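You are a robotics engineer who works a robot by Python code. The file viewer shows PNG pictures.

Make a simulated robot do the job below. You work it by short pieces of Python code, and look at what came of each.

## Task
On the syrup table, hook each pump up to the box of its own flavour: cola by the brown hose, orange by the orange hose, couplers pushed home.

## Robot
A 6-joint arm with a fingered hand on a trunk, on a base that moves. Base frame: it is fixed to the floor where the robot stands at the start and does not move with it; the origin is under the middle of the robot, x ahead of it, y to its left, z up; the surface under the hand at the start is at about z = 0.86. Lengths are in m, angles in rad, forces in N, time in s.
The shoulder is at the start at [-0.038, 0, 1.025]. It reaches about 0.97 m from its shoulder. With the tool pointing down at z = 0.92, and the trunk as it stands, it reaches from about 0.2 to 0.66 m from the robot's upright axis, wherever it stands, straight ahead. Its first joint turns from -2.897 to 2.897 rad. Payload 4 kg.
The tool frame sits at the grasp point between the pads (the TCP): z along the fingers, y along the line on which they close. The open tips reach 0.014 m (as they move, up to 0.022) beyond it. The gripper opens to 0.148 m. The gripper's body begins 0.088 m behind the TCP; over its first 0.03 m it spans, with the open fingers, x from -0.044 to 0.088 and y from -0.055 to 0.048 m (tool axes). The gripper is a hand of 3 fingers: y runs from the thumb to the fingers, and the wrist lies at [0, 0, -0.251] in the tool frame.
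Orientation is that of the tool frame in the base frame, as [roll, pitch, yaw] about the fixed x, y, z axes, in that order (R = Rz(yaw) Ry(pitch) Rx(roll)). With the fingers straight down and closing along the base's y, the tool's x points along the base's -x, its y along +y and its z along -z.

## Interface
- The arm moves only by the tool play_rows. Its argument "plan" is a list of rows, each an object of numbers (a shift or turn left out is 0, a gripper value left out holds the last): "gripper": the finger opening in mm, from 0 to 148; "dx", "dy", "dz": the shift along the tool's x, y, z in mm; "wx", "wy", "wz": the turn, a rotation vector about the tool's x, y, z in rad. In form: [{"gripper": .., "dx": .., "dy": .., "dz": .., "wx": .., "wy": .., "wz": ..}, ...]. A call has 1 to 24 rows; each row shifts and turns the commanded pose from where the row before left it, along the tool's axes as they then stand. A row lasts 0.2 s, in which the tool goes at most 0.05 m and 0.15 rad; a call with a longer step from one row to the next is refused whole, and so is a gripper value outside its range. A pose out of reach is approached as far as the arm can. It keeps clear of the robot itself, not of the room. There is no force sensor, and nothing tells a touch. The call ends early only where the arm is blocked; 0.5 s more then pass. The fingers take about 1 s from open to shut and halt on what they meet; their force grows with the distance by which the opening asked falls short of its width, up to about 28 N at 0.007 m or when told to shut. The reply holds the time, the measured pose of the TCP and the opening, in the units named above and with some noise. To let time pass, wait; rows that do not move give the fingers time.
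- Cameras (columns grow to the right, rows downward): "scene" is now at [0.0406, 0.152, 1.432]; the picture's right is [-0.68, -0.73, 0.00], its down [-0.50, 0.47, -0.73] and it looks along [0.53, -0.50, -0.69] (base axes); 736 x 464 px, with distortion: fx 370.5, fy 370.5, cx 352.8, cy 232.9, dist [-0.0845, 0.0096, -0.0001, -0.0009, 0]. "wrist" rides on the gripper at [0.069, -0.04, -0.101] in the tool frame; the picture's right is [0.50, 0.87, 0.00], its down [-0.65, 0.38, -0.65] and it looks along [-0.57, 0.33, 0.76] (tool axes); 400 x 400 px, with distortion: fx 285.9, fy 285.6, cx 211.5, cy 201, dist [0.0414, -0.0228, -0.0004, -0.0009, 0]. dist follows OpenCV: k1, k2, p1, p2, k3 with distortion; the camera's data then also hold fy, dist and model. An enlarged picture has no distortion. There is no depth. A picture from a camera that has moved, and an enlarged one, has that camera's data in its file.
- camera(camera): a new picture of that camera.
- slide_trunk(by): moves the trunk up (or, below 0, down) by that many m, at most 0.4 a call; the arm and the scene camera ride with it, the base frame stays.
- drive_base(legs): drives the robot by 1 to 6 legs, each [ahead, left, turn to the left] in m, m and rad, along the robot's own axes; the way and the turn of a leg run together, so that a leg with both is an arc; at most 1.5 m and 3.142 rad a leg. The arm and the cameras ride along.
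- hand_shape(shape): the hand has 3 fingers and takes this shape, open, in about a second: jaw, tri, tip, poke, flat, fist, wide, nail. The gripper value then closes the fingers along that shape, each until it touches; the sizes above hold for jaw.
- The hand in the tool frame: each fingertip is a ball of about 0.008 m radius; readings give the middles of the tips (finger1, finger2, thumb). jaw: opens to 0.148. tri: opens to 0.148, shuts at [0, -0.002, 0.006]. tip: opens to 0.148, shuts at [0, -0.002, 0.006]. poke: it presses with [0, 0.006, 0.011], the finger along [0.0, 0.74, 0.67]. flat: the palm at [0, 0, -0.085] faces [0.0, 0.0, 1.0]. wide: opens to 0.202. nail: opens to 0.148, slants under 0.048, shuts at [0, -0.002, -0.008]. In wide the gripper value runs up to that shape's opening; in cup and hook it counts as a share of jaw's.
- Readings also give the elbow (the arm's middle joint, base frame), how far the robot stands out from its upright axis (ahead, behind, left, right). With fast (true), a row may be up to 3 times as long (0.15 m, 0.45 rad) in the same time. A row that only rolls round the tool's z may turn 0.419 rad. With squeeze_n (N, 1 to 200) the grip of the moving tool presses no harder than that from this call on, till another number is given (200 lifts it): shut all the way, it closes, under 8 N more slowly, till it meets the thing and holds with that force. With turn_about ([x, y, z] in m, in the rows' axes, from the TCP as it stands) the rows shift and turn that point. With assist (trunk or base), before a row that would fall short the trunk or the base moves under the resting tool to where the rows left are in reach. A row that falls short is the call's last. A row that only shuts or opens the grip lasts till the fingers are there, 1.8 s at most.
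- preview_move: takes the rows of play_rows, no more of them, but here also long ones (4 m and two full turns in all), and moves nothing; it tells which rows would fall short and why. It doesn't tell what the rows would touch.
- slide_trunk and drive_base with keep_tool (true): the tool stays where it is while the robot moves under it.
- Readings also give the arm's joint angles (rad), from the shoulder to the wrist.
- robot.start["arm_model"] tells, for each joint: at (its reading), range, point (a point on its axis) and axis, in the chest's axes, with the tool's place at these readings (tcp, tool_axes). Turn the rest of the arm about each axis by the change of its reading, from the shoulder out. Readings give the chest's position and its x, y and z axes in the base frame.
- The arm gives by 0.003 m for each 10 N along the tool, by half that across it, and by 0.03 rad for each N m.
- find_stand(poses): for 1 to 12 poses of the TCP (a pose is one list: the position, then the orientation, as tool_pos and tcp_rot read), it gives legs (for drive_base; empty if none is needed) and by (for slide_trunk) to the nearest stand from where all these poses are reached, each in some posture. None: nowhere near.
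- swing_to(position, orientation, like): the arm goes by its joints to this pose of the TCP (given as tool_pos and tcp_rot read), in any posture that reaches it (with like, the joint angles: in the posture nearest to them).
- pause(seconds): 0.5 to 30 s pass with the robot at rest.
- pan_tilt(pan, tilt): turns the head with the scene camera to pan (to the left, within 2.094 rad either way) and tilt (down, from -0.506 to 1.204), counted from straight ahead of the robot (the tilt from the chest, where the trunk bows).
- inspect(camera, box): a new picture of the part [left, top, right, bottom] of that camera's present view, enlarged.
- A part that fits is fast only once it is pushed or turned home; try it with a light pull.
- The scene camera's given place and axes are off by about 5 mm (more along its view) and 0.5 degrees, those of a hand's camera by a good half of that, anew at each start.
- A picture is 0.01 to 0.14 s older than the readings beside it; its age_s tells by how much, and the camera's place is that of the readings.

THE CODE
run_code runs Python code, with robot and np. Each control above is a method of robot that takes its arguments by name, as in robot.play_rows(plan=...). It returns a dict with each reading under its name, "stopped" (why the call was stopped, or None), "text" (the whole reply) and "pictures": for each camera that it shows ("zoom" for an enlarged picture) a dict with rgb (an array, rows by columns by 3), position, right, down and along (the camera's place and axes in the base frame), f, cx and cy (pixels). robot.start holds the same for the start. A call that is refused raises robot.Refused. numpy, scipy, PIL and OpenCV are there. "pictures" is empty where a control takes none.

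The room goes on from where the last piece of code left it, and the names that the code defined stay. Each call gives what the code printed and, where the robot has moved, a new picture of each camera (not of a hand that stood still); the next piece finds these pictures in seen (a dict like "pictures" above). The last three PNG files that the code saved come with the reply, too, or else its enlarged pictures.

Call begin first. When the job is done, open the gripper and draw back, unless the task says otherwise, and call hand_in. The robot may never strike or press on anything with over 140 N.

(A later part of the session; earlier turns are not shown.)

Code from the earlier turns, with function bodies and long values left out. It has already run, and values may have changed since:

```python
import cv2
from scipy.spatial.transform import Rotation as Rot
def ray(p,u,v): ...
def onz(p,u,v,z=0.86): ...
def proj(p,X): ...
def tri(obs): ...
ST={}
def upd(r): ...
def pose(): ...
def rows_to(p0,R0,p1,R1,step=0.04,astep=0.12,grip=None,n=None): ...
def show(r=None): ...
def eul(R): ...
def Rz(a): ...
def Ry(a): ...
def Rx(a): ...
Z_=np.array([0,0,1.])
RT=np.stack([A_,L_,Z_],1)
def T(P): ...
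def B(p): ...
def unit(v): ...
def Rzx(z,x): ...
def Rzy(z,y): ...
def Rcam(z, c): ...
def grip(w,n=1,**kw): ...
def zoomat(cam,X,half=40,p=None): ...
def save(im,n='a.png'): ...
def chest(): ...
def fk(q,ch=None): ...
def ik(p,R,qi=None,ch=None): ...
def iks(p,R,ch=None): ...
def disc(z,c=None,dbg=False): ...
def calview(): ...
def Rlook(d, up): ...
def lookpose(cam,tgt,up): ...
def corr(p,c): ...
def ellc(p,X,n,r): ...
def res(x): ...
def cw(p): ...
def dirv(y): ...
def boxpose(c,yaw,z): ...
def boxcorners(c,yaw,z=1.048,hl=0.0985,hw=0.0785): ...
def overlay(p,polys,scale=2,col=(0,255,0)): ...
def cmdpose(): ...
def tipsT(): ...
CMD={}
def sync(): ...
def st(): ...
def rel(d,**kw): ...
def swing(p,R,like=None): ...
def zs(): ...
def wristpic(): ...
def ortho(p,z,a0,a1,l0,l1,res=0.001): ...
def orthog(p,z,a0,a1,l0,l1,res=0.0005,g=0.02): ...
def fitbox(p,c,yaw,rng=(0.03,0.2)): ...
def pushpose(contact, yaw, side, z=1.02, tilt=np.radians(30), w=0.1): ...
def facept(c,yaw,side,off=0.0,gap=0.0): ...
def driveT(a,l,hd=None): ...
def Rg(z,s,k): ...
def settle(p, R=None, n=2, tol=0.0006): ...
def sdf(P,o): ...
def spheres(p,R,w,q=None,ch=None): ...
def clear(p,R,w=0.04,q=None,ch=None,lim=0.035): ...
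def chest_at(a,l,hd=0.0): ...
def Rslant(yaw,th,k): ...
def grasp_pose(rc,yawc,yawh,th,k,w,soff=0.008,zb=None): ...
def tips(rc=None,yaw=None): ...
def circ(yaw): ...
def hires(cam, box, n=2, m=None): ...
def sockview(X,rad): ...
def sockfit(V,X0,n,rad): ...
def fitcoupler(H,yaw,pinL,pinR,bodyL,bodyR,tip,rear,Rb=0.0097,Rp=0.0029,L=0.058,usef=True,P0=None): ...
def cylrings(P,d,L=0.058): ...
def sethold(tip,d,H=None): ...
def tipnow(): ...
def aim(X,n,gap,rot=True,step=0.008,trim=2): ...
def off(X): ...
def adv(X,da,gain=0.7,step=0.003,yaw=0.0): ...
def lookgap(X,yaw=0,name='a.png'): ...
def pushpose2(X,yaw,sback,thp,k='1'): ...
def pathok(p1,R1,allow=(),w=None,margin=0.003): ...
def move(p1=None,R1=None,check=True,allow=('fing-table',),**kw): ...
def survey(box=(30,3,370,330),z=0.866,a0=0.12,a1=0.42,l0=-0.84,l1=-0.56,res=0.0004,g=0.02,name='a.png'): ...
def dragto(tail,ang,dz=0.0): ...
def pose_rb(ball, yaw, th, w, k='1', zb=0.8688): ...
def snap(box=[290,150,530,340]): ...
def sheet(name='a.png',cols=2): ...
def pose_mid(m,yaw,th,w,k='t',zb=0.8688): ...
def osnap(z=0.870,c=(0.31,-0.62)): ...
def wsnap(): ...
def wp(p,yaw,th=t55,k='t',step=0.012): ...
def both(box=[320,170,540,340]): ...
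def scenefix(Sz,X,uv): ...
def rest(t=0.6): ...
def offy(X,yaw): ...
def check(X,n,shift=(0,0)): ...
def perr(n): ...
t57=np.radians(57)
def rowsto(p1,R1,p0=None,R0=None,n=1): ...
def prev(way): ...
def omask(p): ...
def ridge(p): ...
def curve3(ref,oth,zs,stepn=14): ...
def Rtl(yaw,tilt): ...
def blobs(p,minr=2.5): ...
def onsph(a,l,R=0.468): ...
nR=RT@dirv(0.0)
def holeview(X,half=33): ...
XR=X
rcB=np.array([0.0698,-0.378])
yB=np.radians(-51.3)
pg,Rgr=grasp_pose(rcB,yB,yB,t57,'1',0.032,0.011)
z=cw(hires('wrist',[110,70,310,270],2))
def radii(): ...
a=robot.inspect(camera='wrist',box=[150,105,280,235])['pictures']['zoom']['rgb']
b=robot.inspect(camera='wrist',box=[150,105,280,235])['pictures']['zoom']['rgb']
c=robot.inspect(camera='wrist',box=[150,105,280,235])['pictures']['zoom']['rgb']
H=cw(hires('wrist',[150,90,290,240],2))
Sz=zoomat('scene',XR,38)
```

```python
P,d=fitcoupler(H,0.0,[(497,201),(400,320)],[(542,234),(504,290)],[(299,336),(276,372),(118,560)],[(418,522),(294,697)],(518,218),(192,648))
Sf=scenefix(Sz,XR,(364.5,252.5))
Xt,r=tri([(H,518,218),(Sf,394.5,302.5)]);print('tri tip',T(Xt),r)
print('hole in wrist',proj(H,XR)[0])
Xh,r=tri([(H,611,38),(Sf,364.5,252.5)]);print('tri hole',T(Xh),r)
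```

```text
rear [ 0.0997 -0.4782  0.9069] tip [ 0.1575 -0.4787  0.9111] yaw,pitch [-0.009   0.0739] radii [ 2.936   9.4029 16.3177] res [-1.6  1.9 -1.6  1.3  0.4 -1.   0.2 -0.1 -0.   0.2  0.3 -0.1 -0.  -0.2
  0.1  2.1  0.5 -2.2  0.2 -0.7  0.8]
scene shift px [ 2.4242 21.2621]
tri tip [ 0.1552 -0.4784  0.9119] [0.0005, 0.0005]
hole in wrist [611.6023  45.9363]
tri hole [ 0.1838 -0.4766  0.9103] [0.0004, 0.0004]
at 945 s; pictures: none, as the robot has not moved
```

```python
tip=(P+d*0.058+Xt)/2;dd=RT@np.array([np.cos(0.065),-0.008,np.sin(0.065)])
sethold(tip,dd);XR=B([0.1842,-0.4769,0.9099]);SH=np.array([364.5,252.5])-proj(Sz,XR)[0]
aim(XR,nR,0.005,trim=0)
z,s=check(XR,nR,SH)
```

```text
t 946.1 T [ 0.1354 -0.4786  0.9201] err mm [-0.  -2.   0.9] rerr [-0.002 -0.001 -0.006] w 0.0192 q [ 0.44  0.71  0.    2.1  -0.58 -0.73  1.26]
 tip-hole mm [-4.5 -2.2  0.2] dir [ 1.     -0.0075  0.0015]
at 946 s; pictures: scene, wrist, a.png
```

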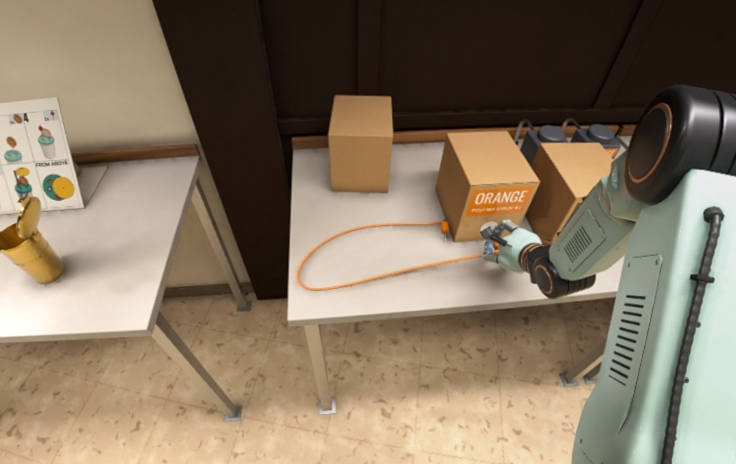

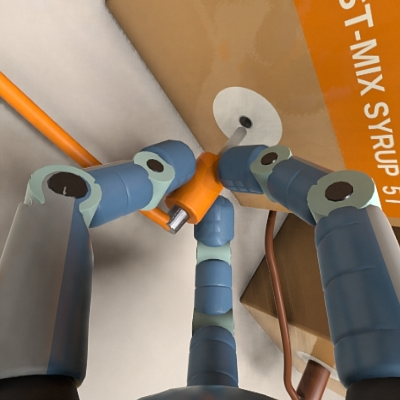

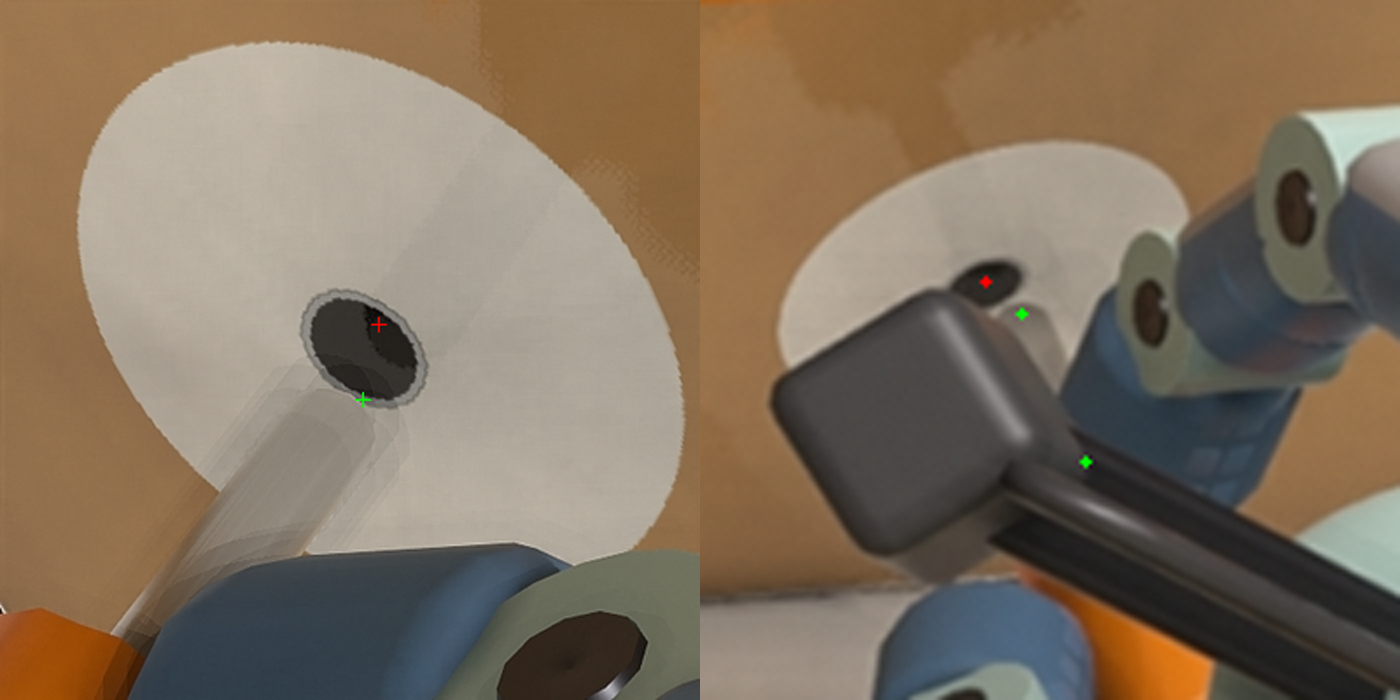

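```python
def reloff(z,s,X,dw,ds):
    # dw: tip minus hole in the 700 px wrist check picture; ds: same in the scene crop
    k=z['rgb'].shape[0]/700
    Xt,r=tri([(z,*(proj(z,X)[0]+np.array(dw)*k)),(s,*(proj(s,X)[0]+np.array(ds)/4))]);print('tip-hole mm',np.round(RT.T@(Xt-X)*1000,1),r);return Xt-X
o=reloff(z,s,XR,(337-364,420-348),(42,43))
for e in np.eye(3): print(e,(proj(z,XR+RT@e*0.001)[0]-proj(z,XR)[0])*1.75,(proj(s,XR+RT@e*0.001)[0]-proj(s,XR)[0])*4)
```

```text
tip-hole mm [-9.   0.4  3.6] [0.0006, 0.0006]
[1. 0. 0.] [  7.5533 -10.1418] [-3.2922 -7.1951]
[0. 1. 0.] [ -6.8861 -13.3628] [-9.5687  0.6613]
[0. 0. 1.] [12.8024 -1.8659] [ 2.7439 -6.6685]
at 946 s; pictures: none, as the robot has not moved
```

```python
rel([0.003,0.0018,0],check=False);print(offy(XR,0))
z,s=check(XR,nR,SH)
```

```text
t 946.7 T [ 0.1379 -0.475   0.9182] err mm [-0.5 -0.2 -1. ] rerr [-0.002 -0.001 -0.005] w 0.0192 q [ 0.44  0.71  0.    2.1  -0.56 -0.73  1.25]
[-2.   1.5 -1.7]
at 947 s; pictures: scene, wrist, a.png
```

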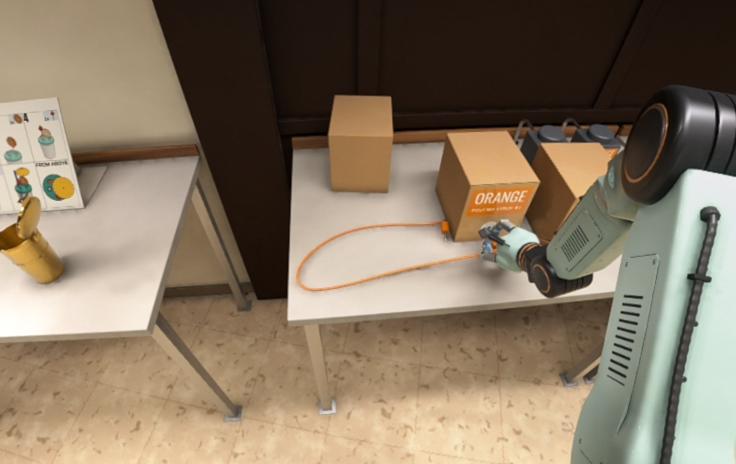

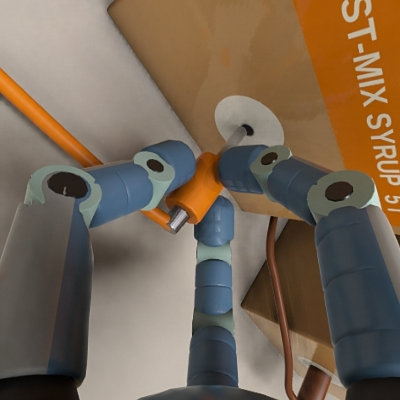

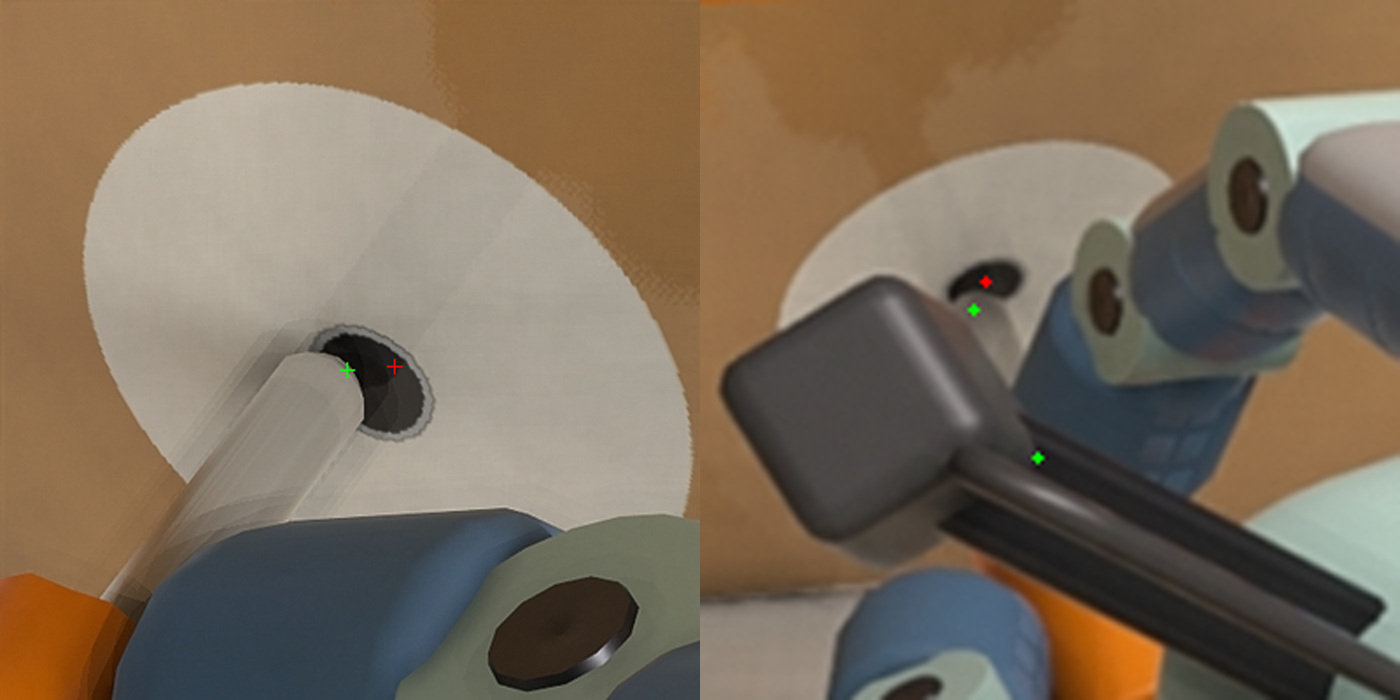

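```python
rel([0,-0.0013,0.0009],check=False,quiet=True);print(offy(XR,0))
for i in range(3):
    o=offy(XR,0)
    if np.hypot(o[1],o[2])<1.1:break
    rel([0,-0.5*o[1]/1000,-0.5*o[2]/1000],check=False,quiet=True);print(offy(XR,0))
for i in range(5):
    move(CMD['p']+nR*0.003,check=False,quiet=True);e=perr(nR);print(i,round(e,1),offy(XR,0),radii())
    if e>3.2:break
z,s=check(XR,nR,SH)
```

```text
[-1.7  0.7 -0.4]
0 -1.4 [2.9 0.2 0.4] [11.  18.6 16.9]
1 -0.8 [ 5.3 -0.8  0.9] [11.  18.6 16.9]
2 -1.1 [ 8.6 -1.2  0.6] [11.  17.3 16.8]
3 1.1 [ 9.4 -0.4  0.8] [10.2 17.2 17.1]
4 1.6 [12.  -0.   1.5] [10.2 16.3 17.1]
at 950 s; pictures: scene, wrist, a.png
```

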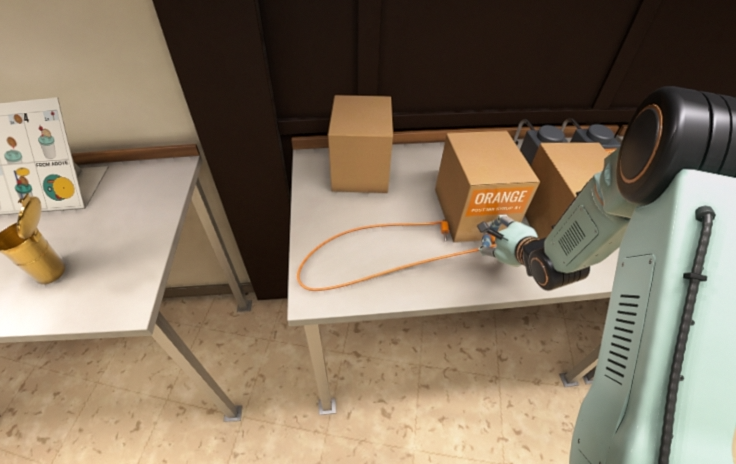

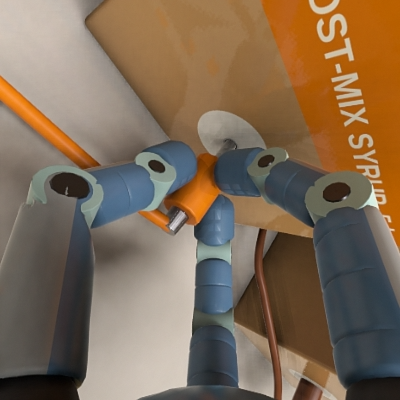

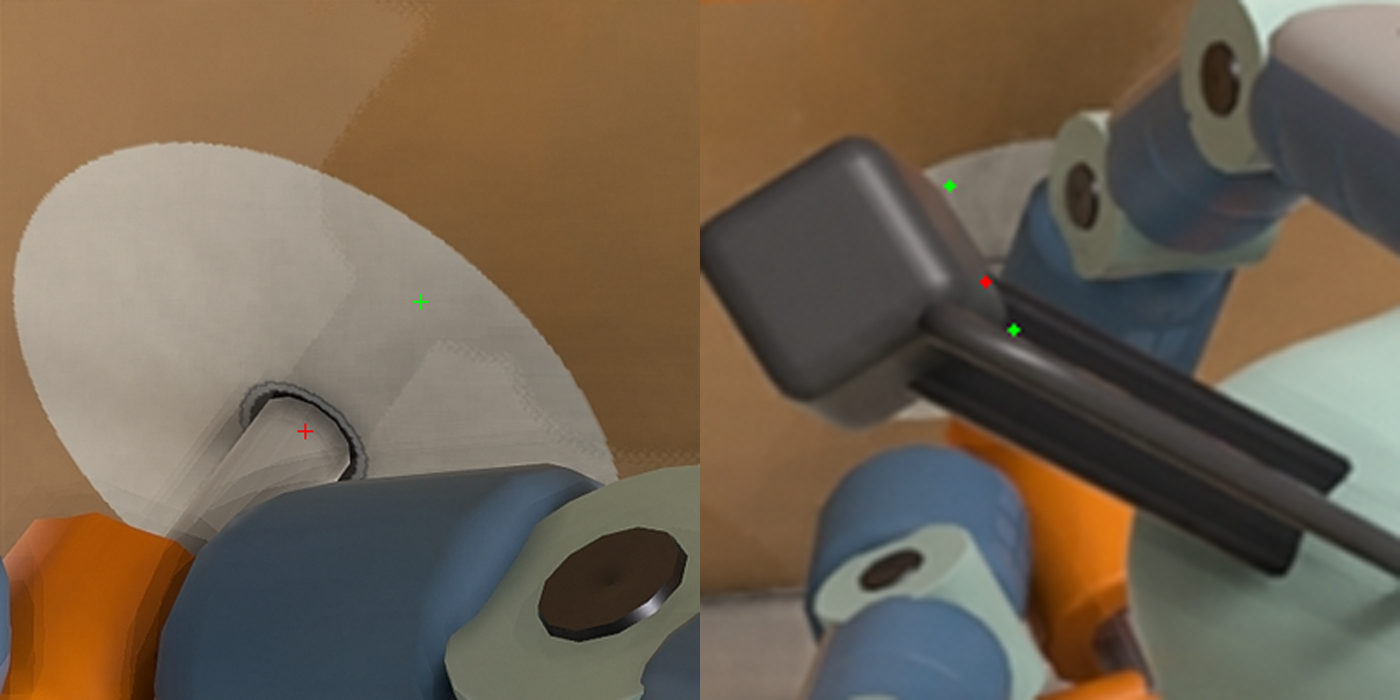

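```python
grip(0,squeeze_n=12);rest(0.4)
for i in range(5):
    move(CMD['p']+nR*0.003,check=False,quiet=True);e=perr(nR);o=offy(XR,0);print(i,round(e,1),o,radii(),np.round(tipsT()[:,0],4))
    if e>4.8 or o[0]>21.5:break
e=perr(nR)
move(CMD['p']-nR*(e/1000+0.001),check=False,quiet=True)
grip(21);move(CMD['p']-nR*0.005,check=False,quiet=True);grip(33);print(np.round(tipsT(),4))
z,s=check(XR,nR,SH)
```

```text
Traceback (most recent call last):
  File "code178", line 1, in <module>
    grip(0,squeeze_n=12);rest(0.4)
                         ~~~~^^^^^
  File "code96", line 2, in rest
    def rest(t=0.6): upd(robot.pause(seconds=t))
                         ~~~~~~~~~~~^^^^^^^^^^^
Refused: 0.4 is not a number from 0.5 to 30
at 951 s; pictures: scene, wrist
```

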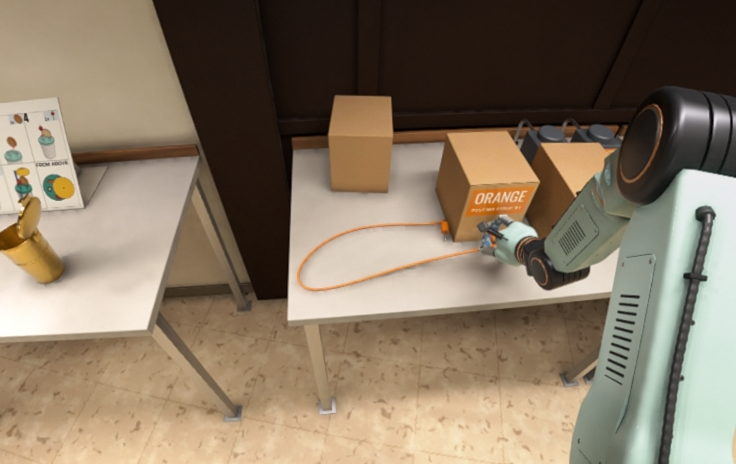

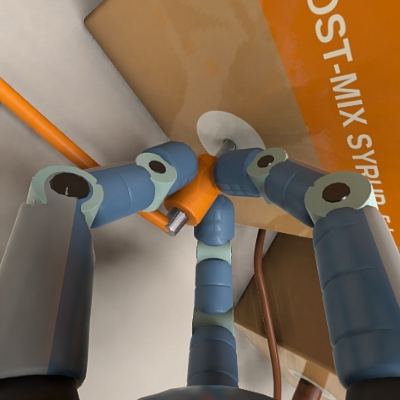

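```python
for i in range(5):
    move(CMD['p']+nR*0.003,check=False,quiet=True);e=perr(nR);o=offy(XR,0);print(i,round(e,1),o,radii(),np.round(tipsT()[:,0],4))
    if e>4.8 or o[0]>21.5:break
z,s=check(XR,nR,SH)
```

```text
0 2.1 [14.4 -0.7  2.3] [ 9.2 16.4 16.4] [0.1625 0.1547 0.1534]
1 1.4 [18.1 -0.7  1.2] [ 9.2 16.4 17.4] [0.1662 0.1584 0.157 ]
2 3.9 [18.7 -0.7  1.4] [ 9.2 16.4 17.4] [0.1667 0.1589 0.1576]
3 5.4 [20.2 -1.4  1.2] [ 8.2 17.5 17.4] [0.1664 0.1606 0.1591]
at 953 s; pictures: scene, wrist, a.png
```

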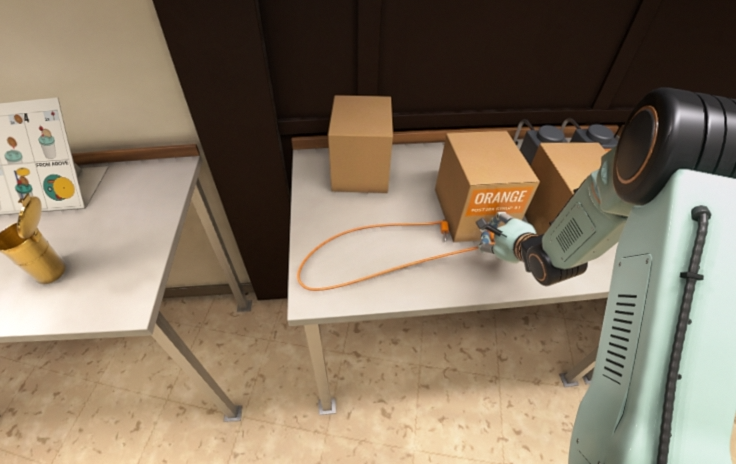

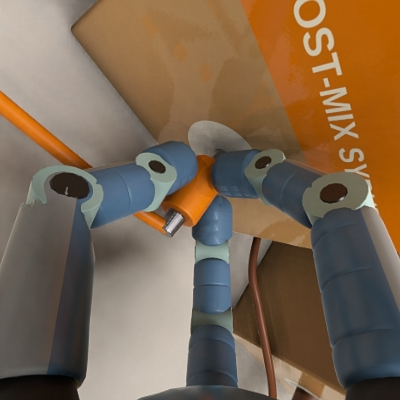

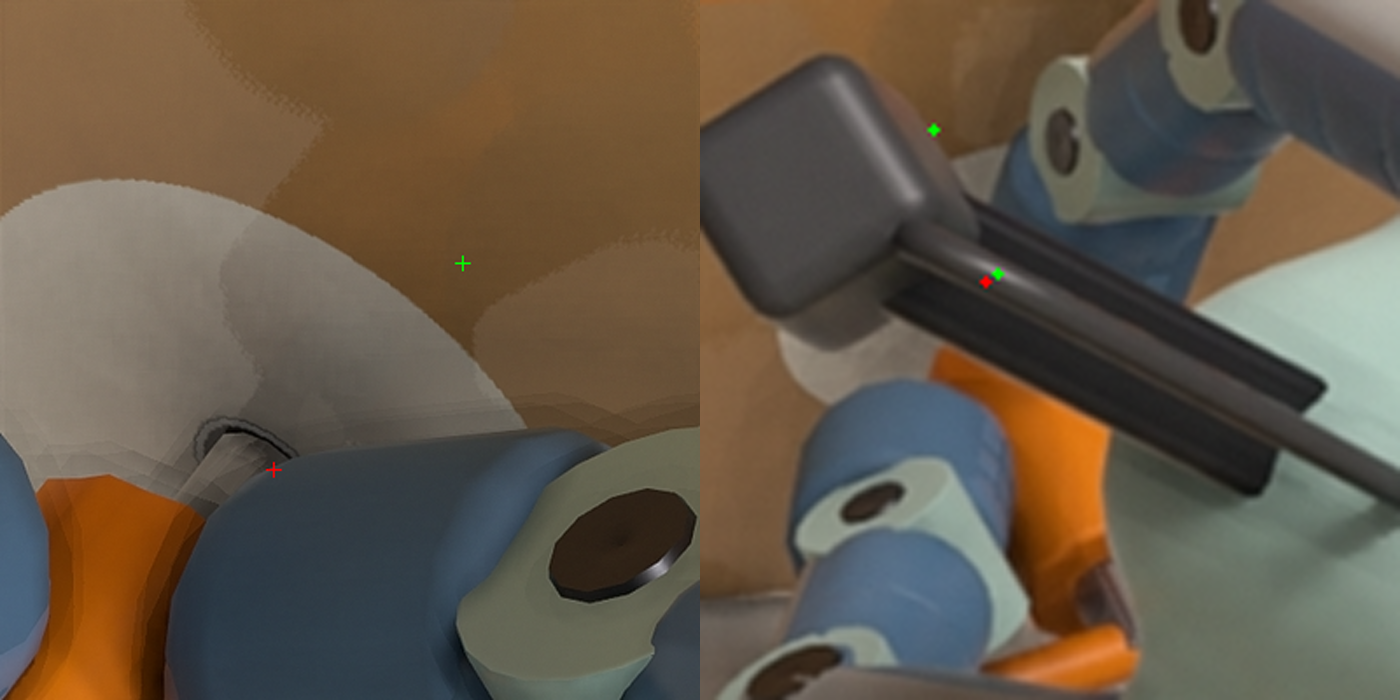

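```python
e=perr(nR)
move(CMD['p']-nR*(e/1000),check=False,quiet=True)
grip(24);move(CMD['p']-nR*0.005,check=False,quiet=True);grip(34);print(np.round(tipsT(),4))
a=wristpic()['rgb']
move(CMD['p']-CMD['R'][:,2]*0.03+np.array([0,0,0.004]),check=False,quiet=True,step=0.008)
b=wristpic()['rgb']
p,R=pushpose2(XR,0,0.011+0.0295+0.022,np.radians(70),k='1')
move(p,R,step=0.008,astep=0.05,check=False);print(np.round(tipsT(),4))
c=wristpic()['rgb'];save(cv2.resize(np.hstack([a,b,c]),None,fx=1.3,fy=1.3),'b.png')
z,s=check(XR,nR,SH)
```

```text
[[ 0.1741 -0.4773  0.9372]
 [ 0.1534 -0.4991  0.908 ]
 [ 0.1521 -0.4554  0.9078]]
t 958.9 T [ 0.1161 -0.4773  0.9117] err mm [ 0.1 -0.4 -0.3] rerr [-0.002  0.002  0.004] w 0.0344 q [ 0.5   0.87  0.    2.18 -0.5  -1.24  1.09]
[[ 0.13   -0.4765  0.9334]
 [ 0.1181 -0.4992  0.8983]
 [ 0.1169 -0.4555  0.8977]]
at 959 s; pictures: scene, wrist, b.png, a.png
```

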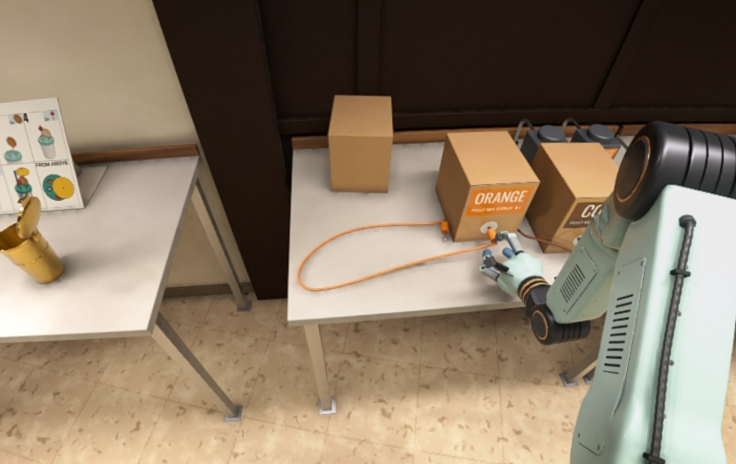

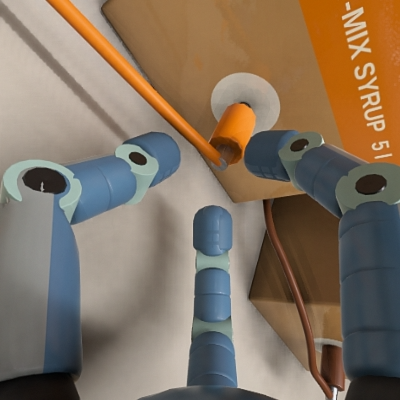

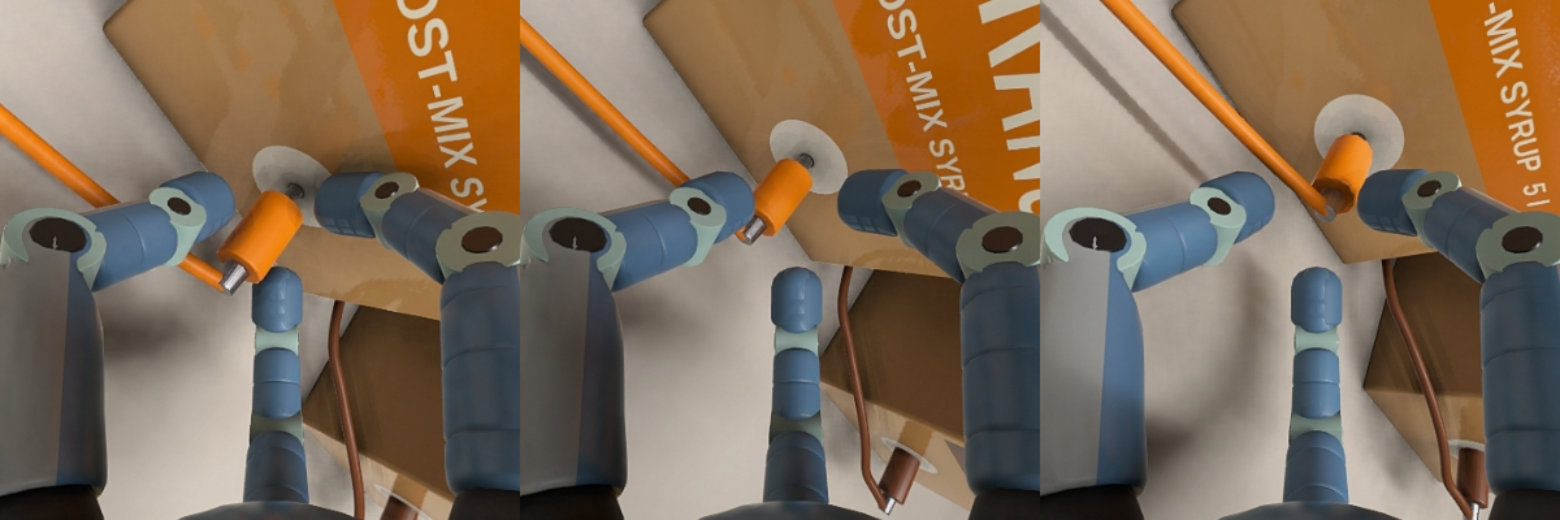

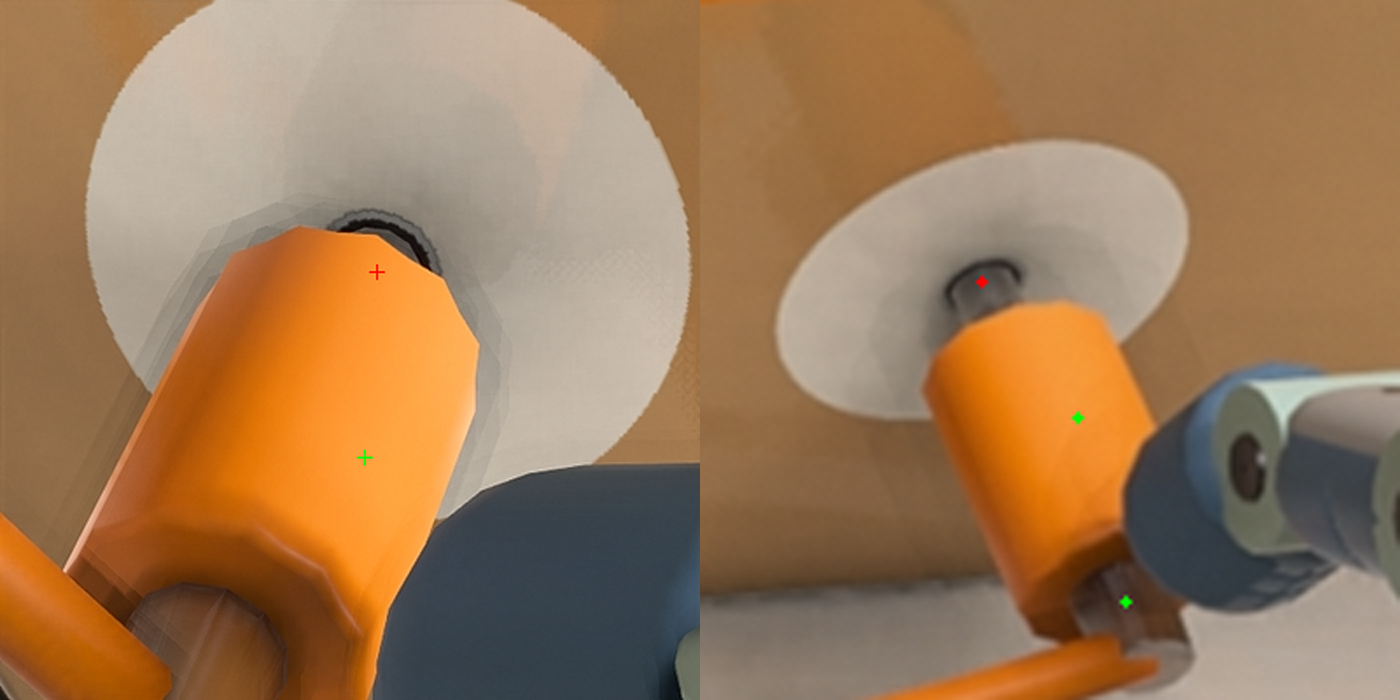

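```python
move(CMD['p']+nR*0.007,check=False,quiet=True,step=0.005)
grip(0,squeeze_n=10);rest(0.6);st();print(np.round(tipsT(),4))
for i in range(7):
    move(CMD['p']+nR*0.003,check=False,quiet=True);e=perr(nR);print(i,round(e,1),np.round(T(pose()[0]),4),radii(),np.round(tipsT()[:,0],4))
    if e>8.5:break
z,s=check(XR,nR,SH)
```

```text
t 962.1 T [ 0.121  -0.4773  0.9126] err mm [-2.1 -0.4  0.6] rerr [-0.     0.001  0.002] w 0.0003 q [ 0.49  0.88  0.    2.17 -0.5  -1.22  1.1 ]
[[ 0.1301 -0.477   0.9188]
 [ 0.1255 -0.4827  0.9079]
 [ 0.1263 -0.4722  0.9072]]
0 4.8 [ 0.1213 -0.4772  0.9123] [8.9 6.1 6.1] [0.1304 0.1258 0.1265]
1 5.6 [ 0.1234 -0.4775  0.913 ] [8.7 6.1 6.1] [0.1318 0.1279 0.1287]
2 9.4 [ 0.1227 -0.477   0.912 ] [8.7 6.3 6.1] [0.1311 0.1264 0.1279]
at 963 s; pictures: scene, wrist, a.png
```

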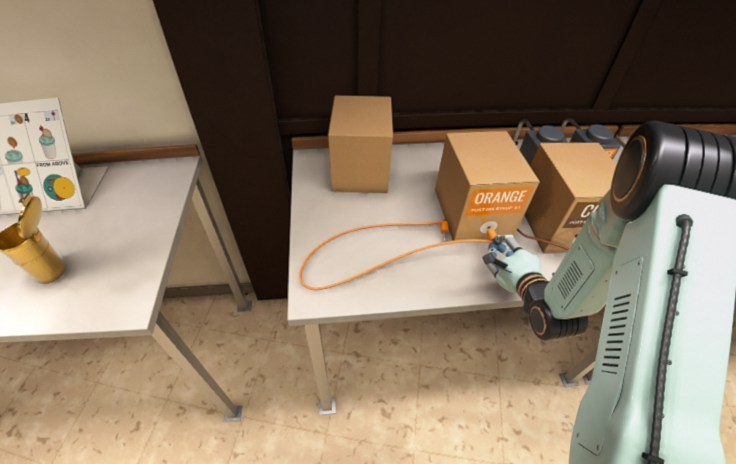

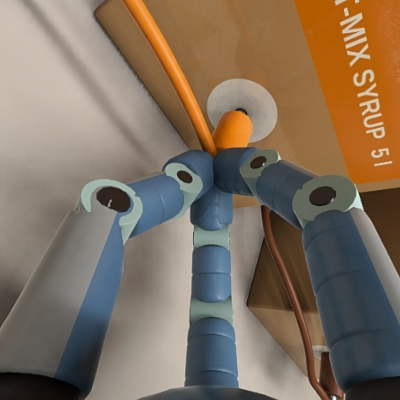

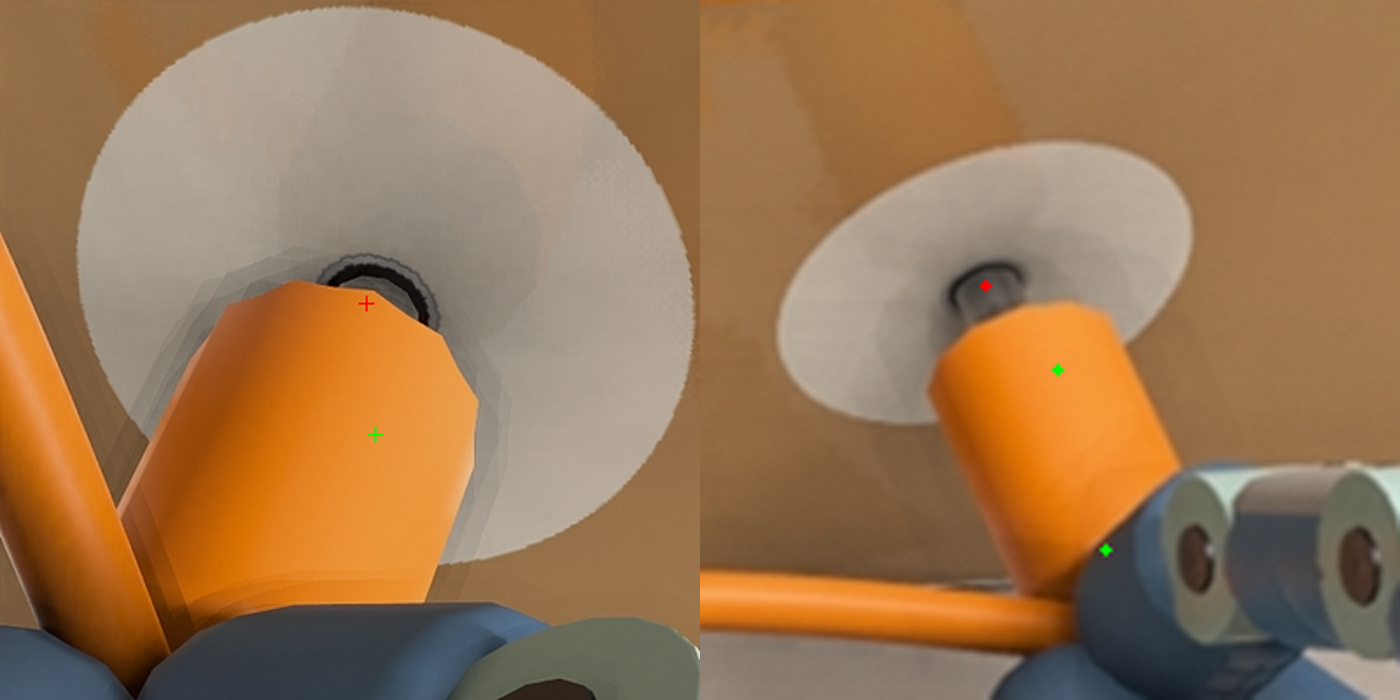

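```python
for i in range(4):
    move(CMD['p']+nR*0.002,check=False,quiet=True);e=perr(nR);print(i,round(e,1),np.round(T(pose()[0]),4),radii(),np.round(tipsT()[:,0],4))
    if e>12:break
z,s=check(XR,nR,SH)
```

```text
0 10.9 [ 0.1232 -0.4765  0.9125] [8.7 6.3 6.1] [0.1315 0.1269 0.1284]
1 7.1 [ 0.129  -0.4766  0.9128] [8.7 6.3 6.1] [0.1373 0.133  0.1342]
2 7.8 [ 0.1303 -0.4771  0.912 ] [8.7 6.8 6.1] [0.1386 0.1332 0.1355]
3 6.9 [ 0.1331 -0.4773  0.9119] [8.7 6.4 6.1] [0.1415 0.1374 0.1384]
at 965 s; pictures: scene, wrist, a.png
```

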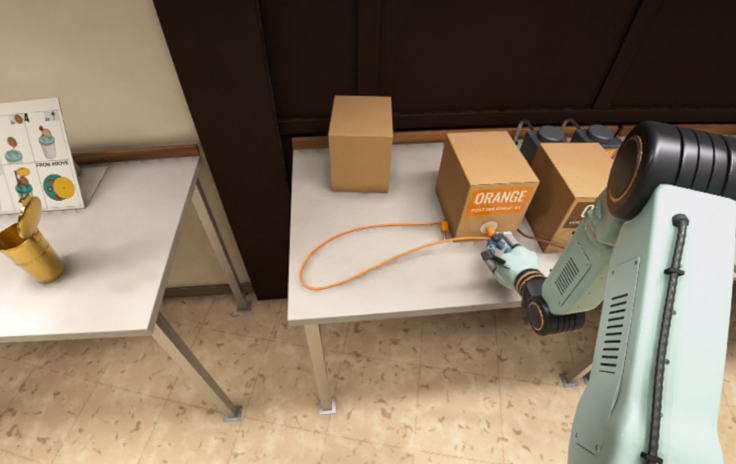

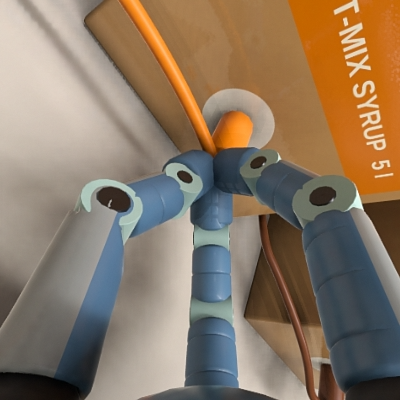

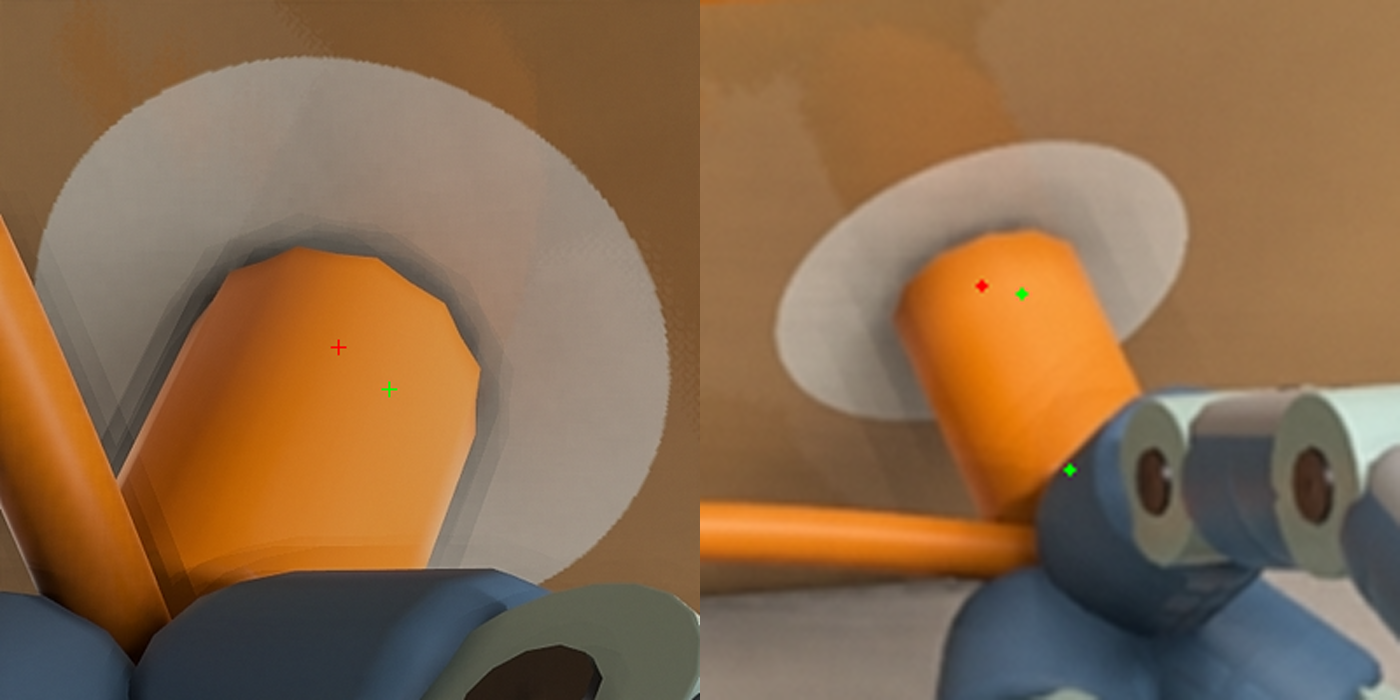

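```python
for i in range(5):
    move(CMD['p']+nR*0.002,check=False,quiet=True);e=perr(nR);print(i,round(e,1),np.round(T(pose()[0]),4),radii(),np.round(tipsT()[:,0],4))
    if e>11.5:break
move(CMD['p']-nR*(e/1000+0.002),check=False,quiet=True);st()
grip(16);move(CMD['p']-nR*0.008,check=False,quiet=True);grip(34)
move(CMD['p']-CMD['R'][:,2]*0.035,check=False,quiet=True,step=0.01);st()
z,s=check(XR,nR,SH)
```

```text
0 8.5 [ 0.1336 -0.4767  0.9133] [8.7 6.4 6.1] [0.142  0.1379 0.1388]
1 10.3 [ 0.1338 -0.4769  0.9132] [8.7 6.9 6.1] [0.1421 0.1362 0.139 ]
2 12.1 [ 0.134  -0.4769  0.9132] [7.9 6.  6.1] [0.1413 0.1371 0.1392]
t 967.3 T [ 0.131  -0.4769  0.9126] err mm [-1.  -0.   0.6] rerr [-0.001 -0.002 -0.   ] w 0.0003 q [ 0.48  0.88  0.    2.14 -0.48 -1.21  1.1 ]
t 971.0 T [ 0.0904 -0.4772  0.9238] err mm [-0.7 -0.3 -0.1] rerr [-0.001 -0.002 -0.   ] w 0.0344 q [ 0.53  0.84  0.    2.26 -0.53 -1.28  1.07]
at 971 s; pictures: scene, wrist, a.png
```

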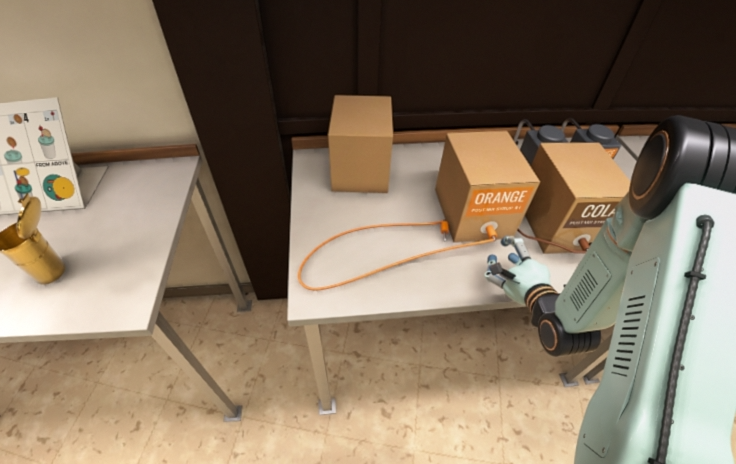

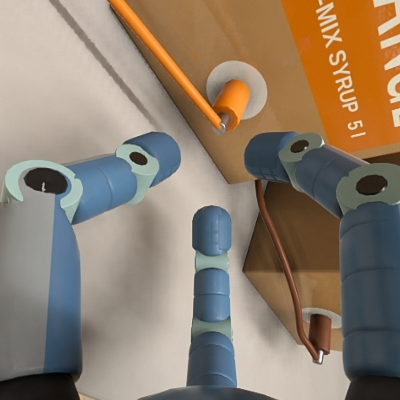

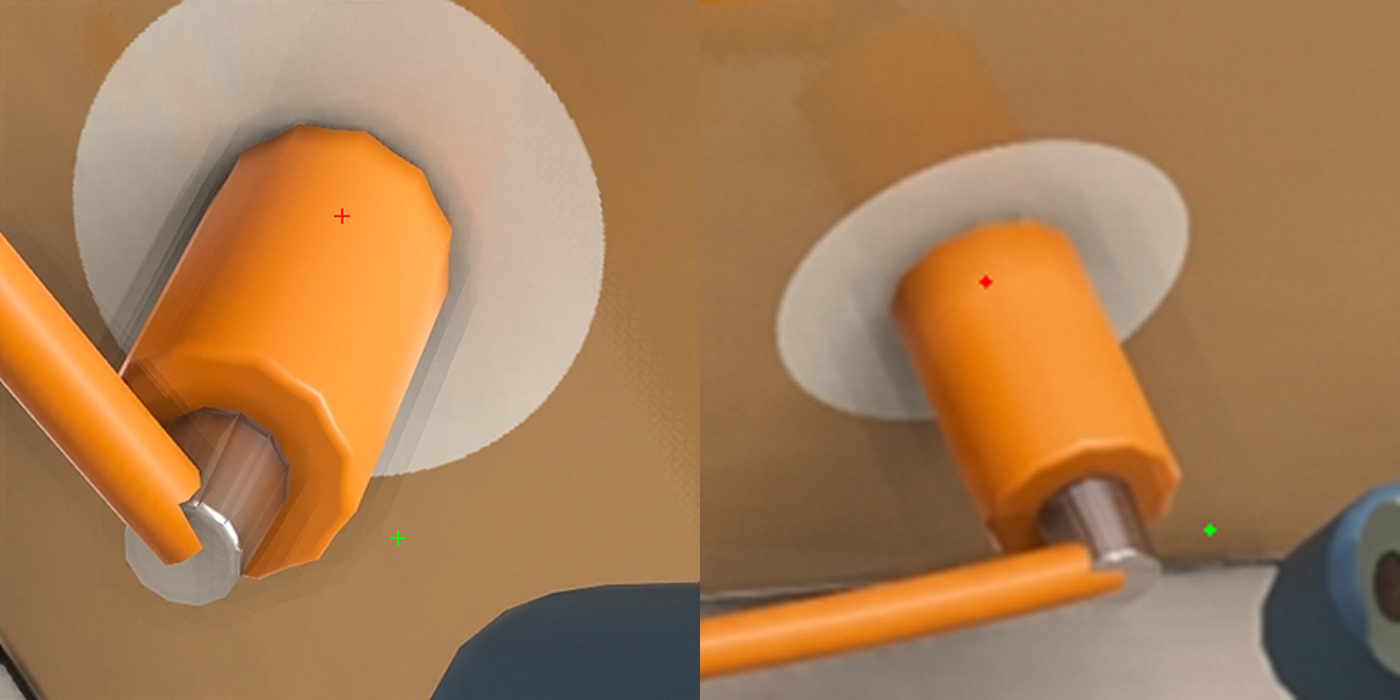

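```python
move(B([0.05,-0.45,1.08]),step=0.025)
move(B([0.08,-0.30,1.2]),step=0.03)
def Rtv(yaw,lean,leanyaw):
    # fingers down, thumb toward yaw; the tool points 'lean' degrees toward leanyaw
    ax=RT@np.cross(-Z_,dirv(np.radians(leanyaw)))
    return Rot.from_rotvec(ax*np.radians(lean)).as_matrix()@Rslant(np.radians(yaw),0,'t')
print(RT.T@Rtv(180,15,-90)[:,2])
for yw in (0,180):
    R=Rtv(yw,15,-90)
    for P in ([0.2,-0.27,1.2],[0.265,-0.33,0.875]):
        print(yw,P,[(np.round(q,2).tolist(),clear(B(P),R,0.025,q,None,0.03)) for q in iks(B(P),R)])
```

```text
t 972.9 T [ 0.049  -0.4522  1.0801] err mm [-1.  -2.2  0.1] rerr [-0.     0.001  0.001] w 0.0344 q [ 0.55  0.3   0.    2.52 -0.61 -1.04  1.24]
t 974.6 T [ 0.0797 -0.2991  1.1993] err mm [-0.3  0.9 -0.7] rerr [-0.     0.001 -0.001] w 0.0344 q [ 0.   -0.09  0.    2.47  0.01 -0.55  1.04]
[ 0.     -0.2588 -0.9659]
0 [0.2, -0.27, 1.2] []
0 [0.265, -0.33, 0.875] [([-0.04, 1.23, 0.0, 0.63, -0.28, 1.21, -2.99], ['fing-orange 29', 'fing-table -4', 'cam-orange 3']), ([-0.04, 1.23, 0.0, 0.63, 2.86, -1.21, 0.15], ['fing-orange 29', 'fing-table -4', 'cam-orange 3'])]
180 [0.2, -0.27, 1.2] [([-0.15, 0.76, 0.0, 0.64, -0.27, 1.69, 0.13], [])]
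180 [0.265, -0.33, 0.875] [([-0.04, 1.23, 0.0, 0.63, -0.28, 1.21, 0.15], ['fing-orange 29', 'fing-table -4']), ([-0.04, 1.23, 0.0, 0.63, 2.86, -1.21, -2.99], ['fing-orange 29', 'fing-table -4'])]
at 975 s; pictures: scene, wrist
```

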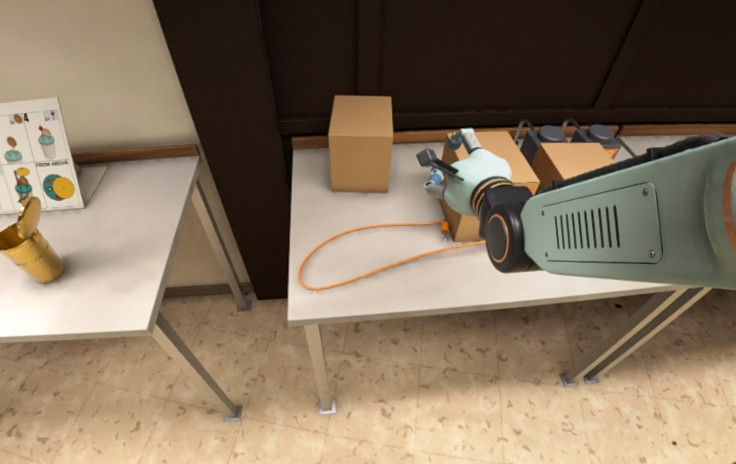

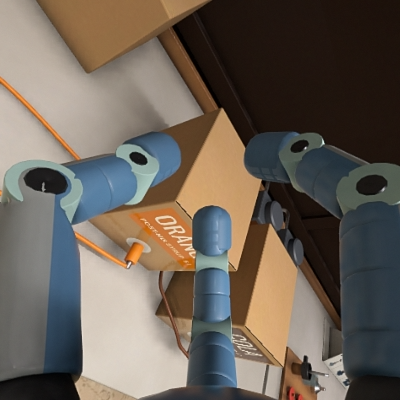

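```python
driveT(-0.29,-0.50)
Rpn=Rtv(180,15,-90);p1=B([0.22,-0.28,1.2])
qs=iks(p1,Rpn);print(np.round(qs,2))
swing(p1,Rpn,[q for q in qs if q[5]>0][0])
upd(robot.pan_tilt(pan=-0.2,tilt=0.9))
move(B([0.255,-0.29,0.98]),Rpn,step=0.025,grip=24)
w=survey((3,3,397,397),z=0.866,a0=0.16,a1=0.34,l0=-0.42,l1=-0.22,res=0.00025,g=0.02)
```

```text
None [-0.291  -0.5033  0.    ] 0.007000000000000006
[[-0.52  0.54  0.    1.06 -0.27  1.6   0.54]]
t 980.4 T [ 0.2203 -0.2804  1.1995] err mm [ 0.3 -0.4 -0.5] rerr [ 0.002 -0.002 -0.002] w 0.0344 q [-0.52  0.54  0.    1.06 -0.27  1.6   0.54]
t 983.7 T [ 0.2547 -0.2895  0.9786] err mm [-0.3  0.5 -1.4] rerr [ 0.002 -0.002 -0.002] w 0.0237 q [-0.46  0.78  0.    1.27 -0.3   1.15  0.61]
at 984 s; pictures: scene, wrist, a.png
```

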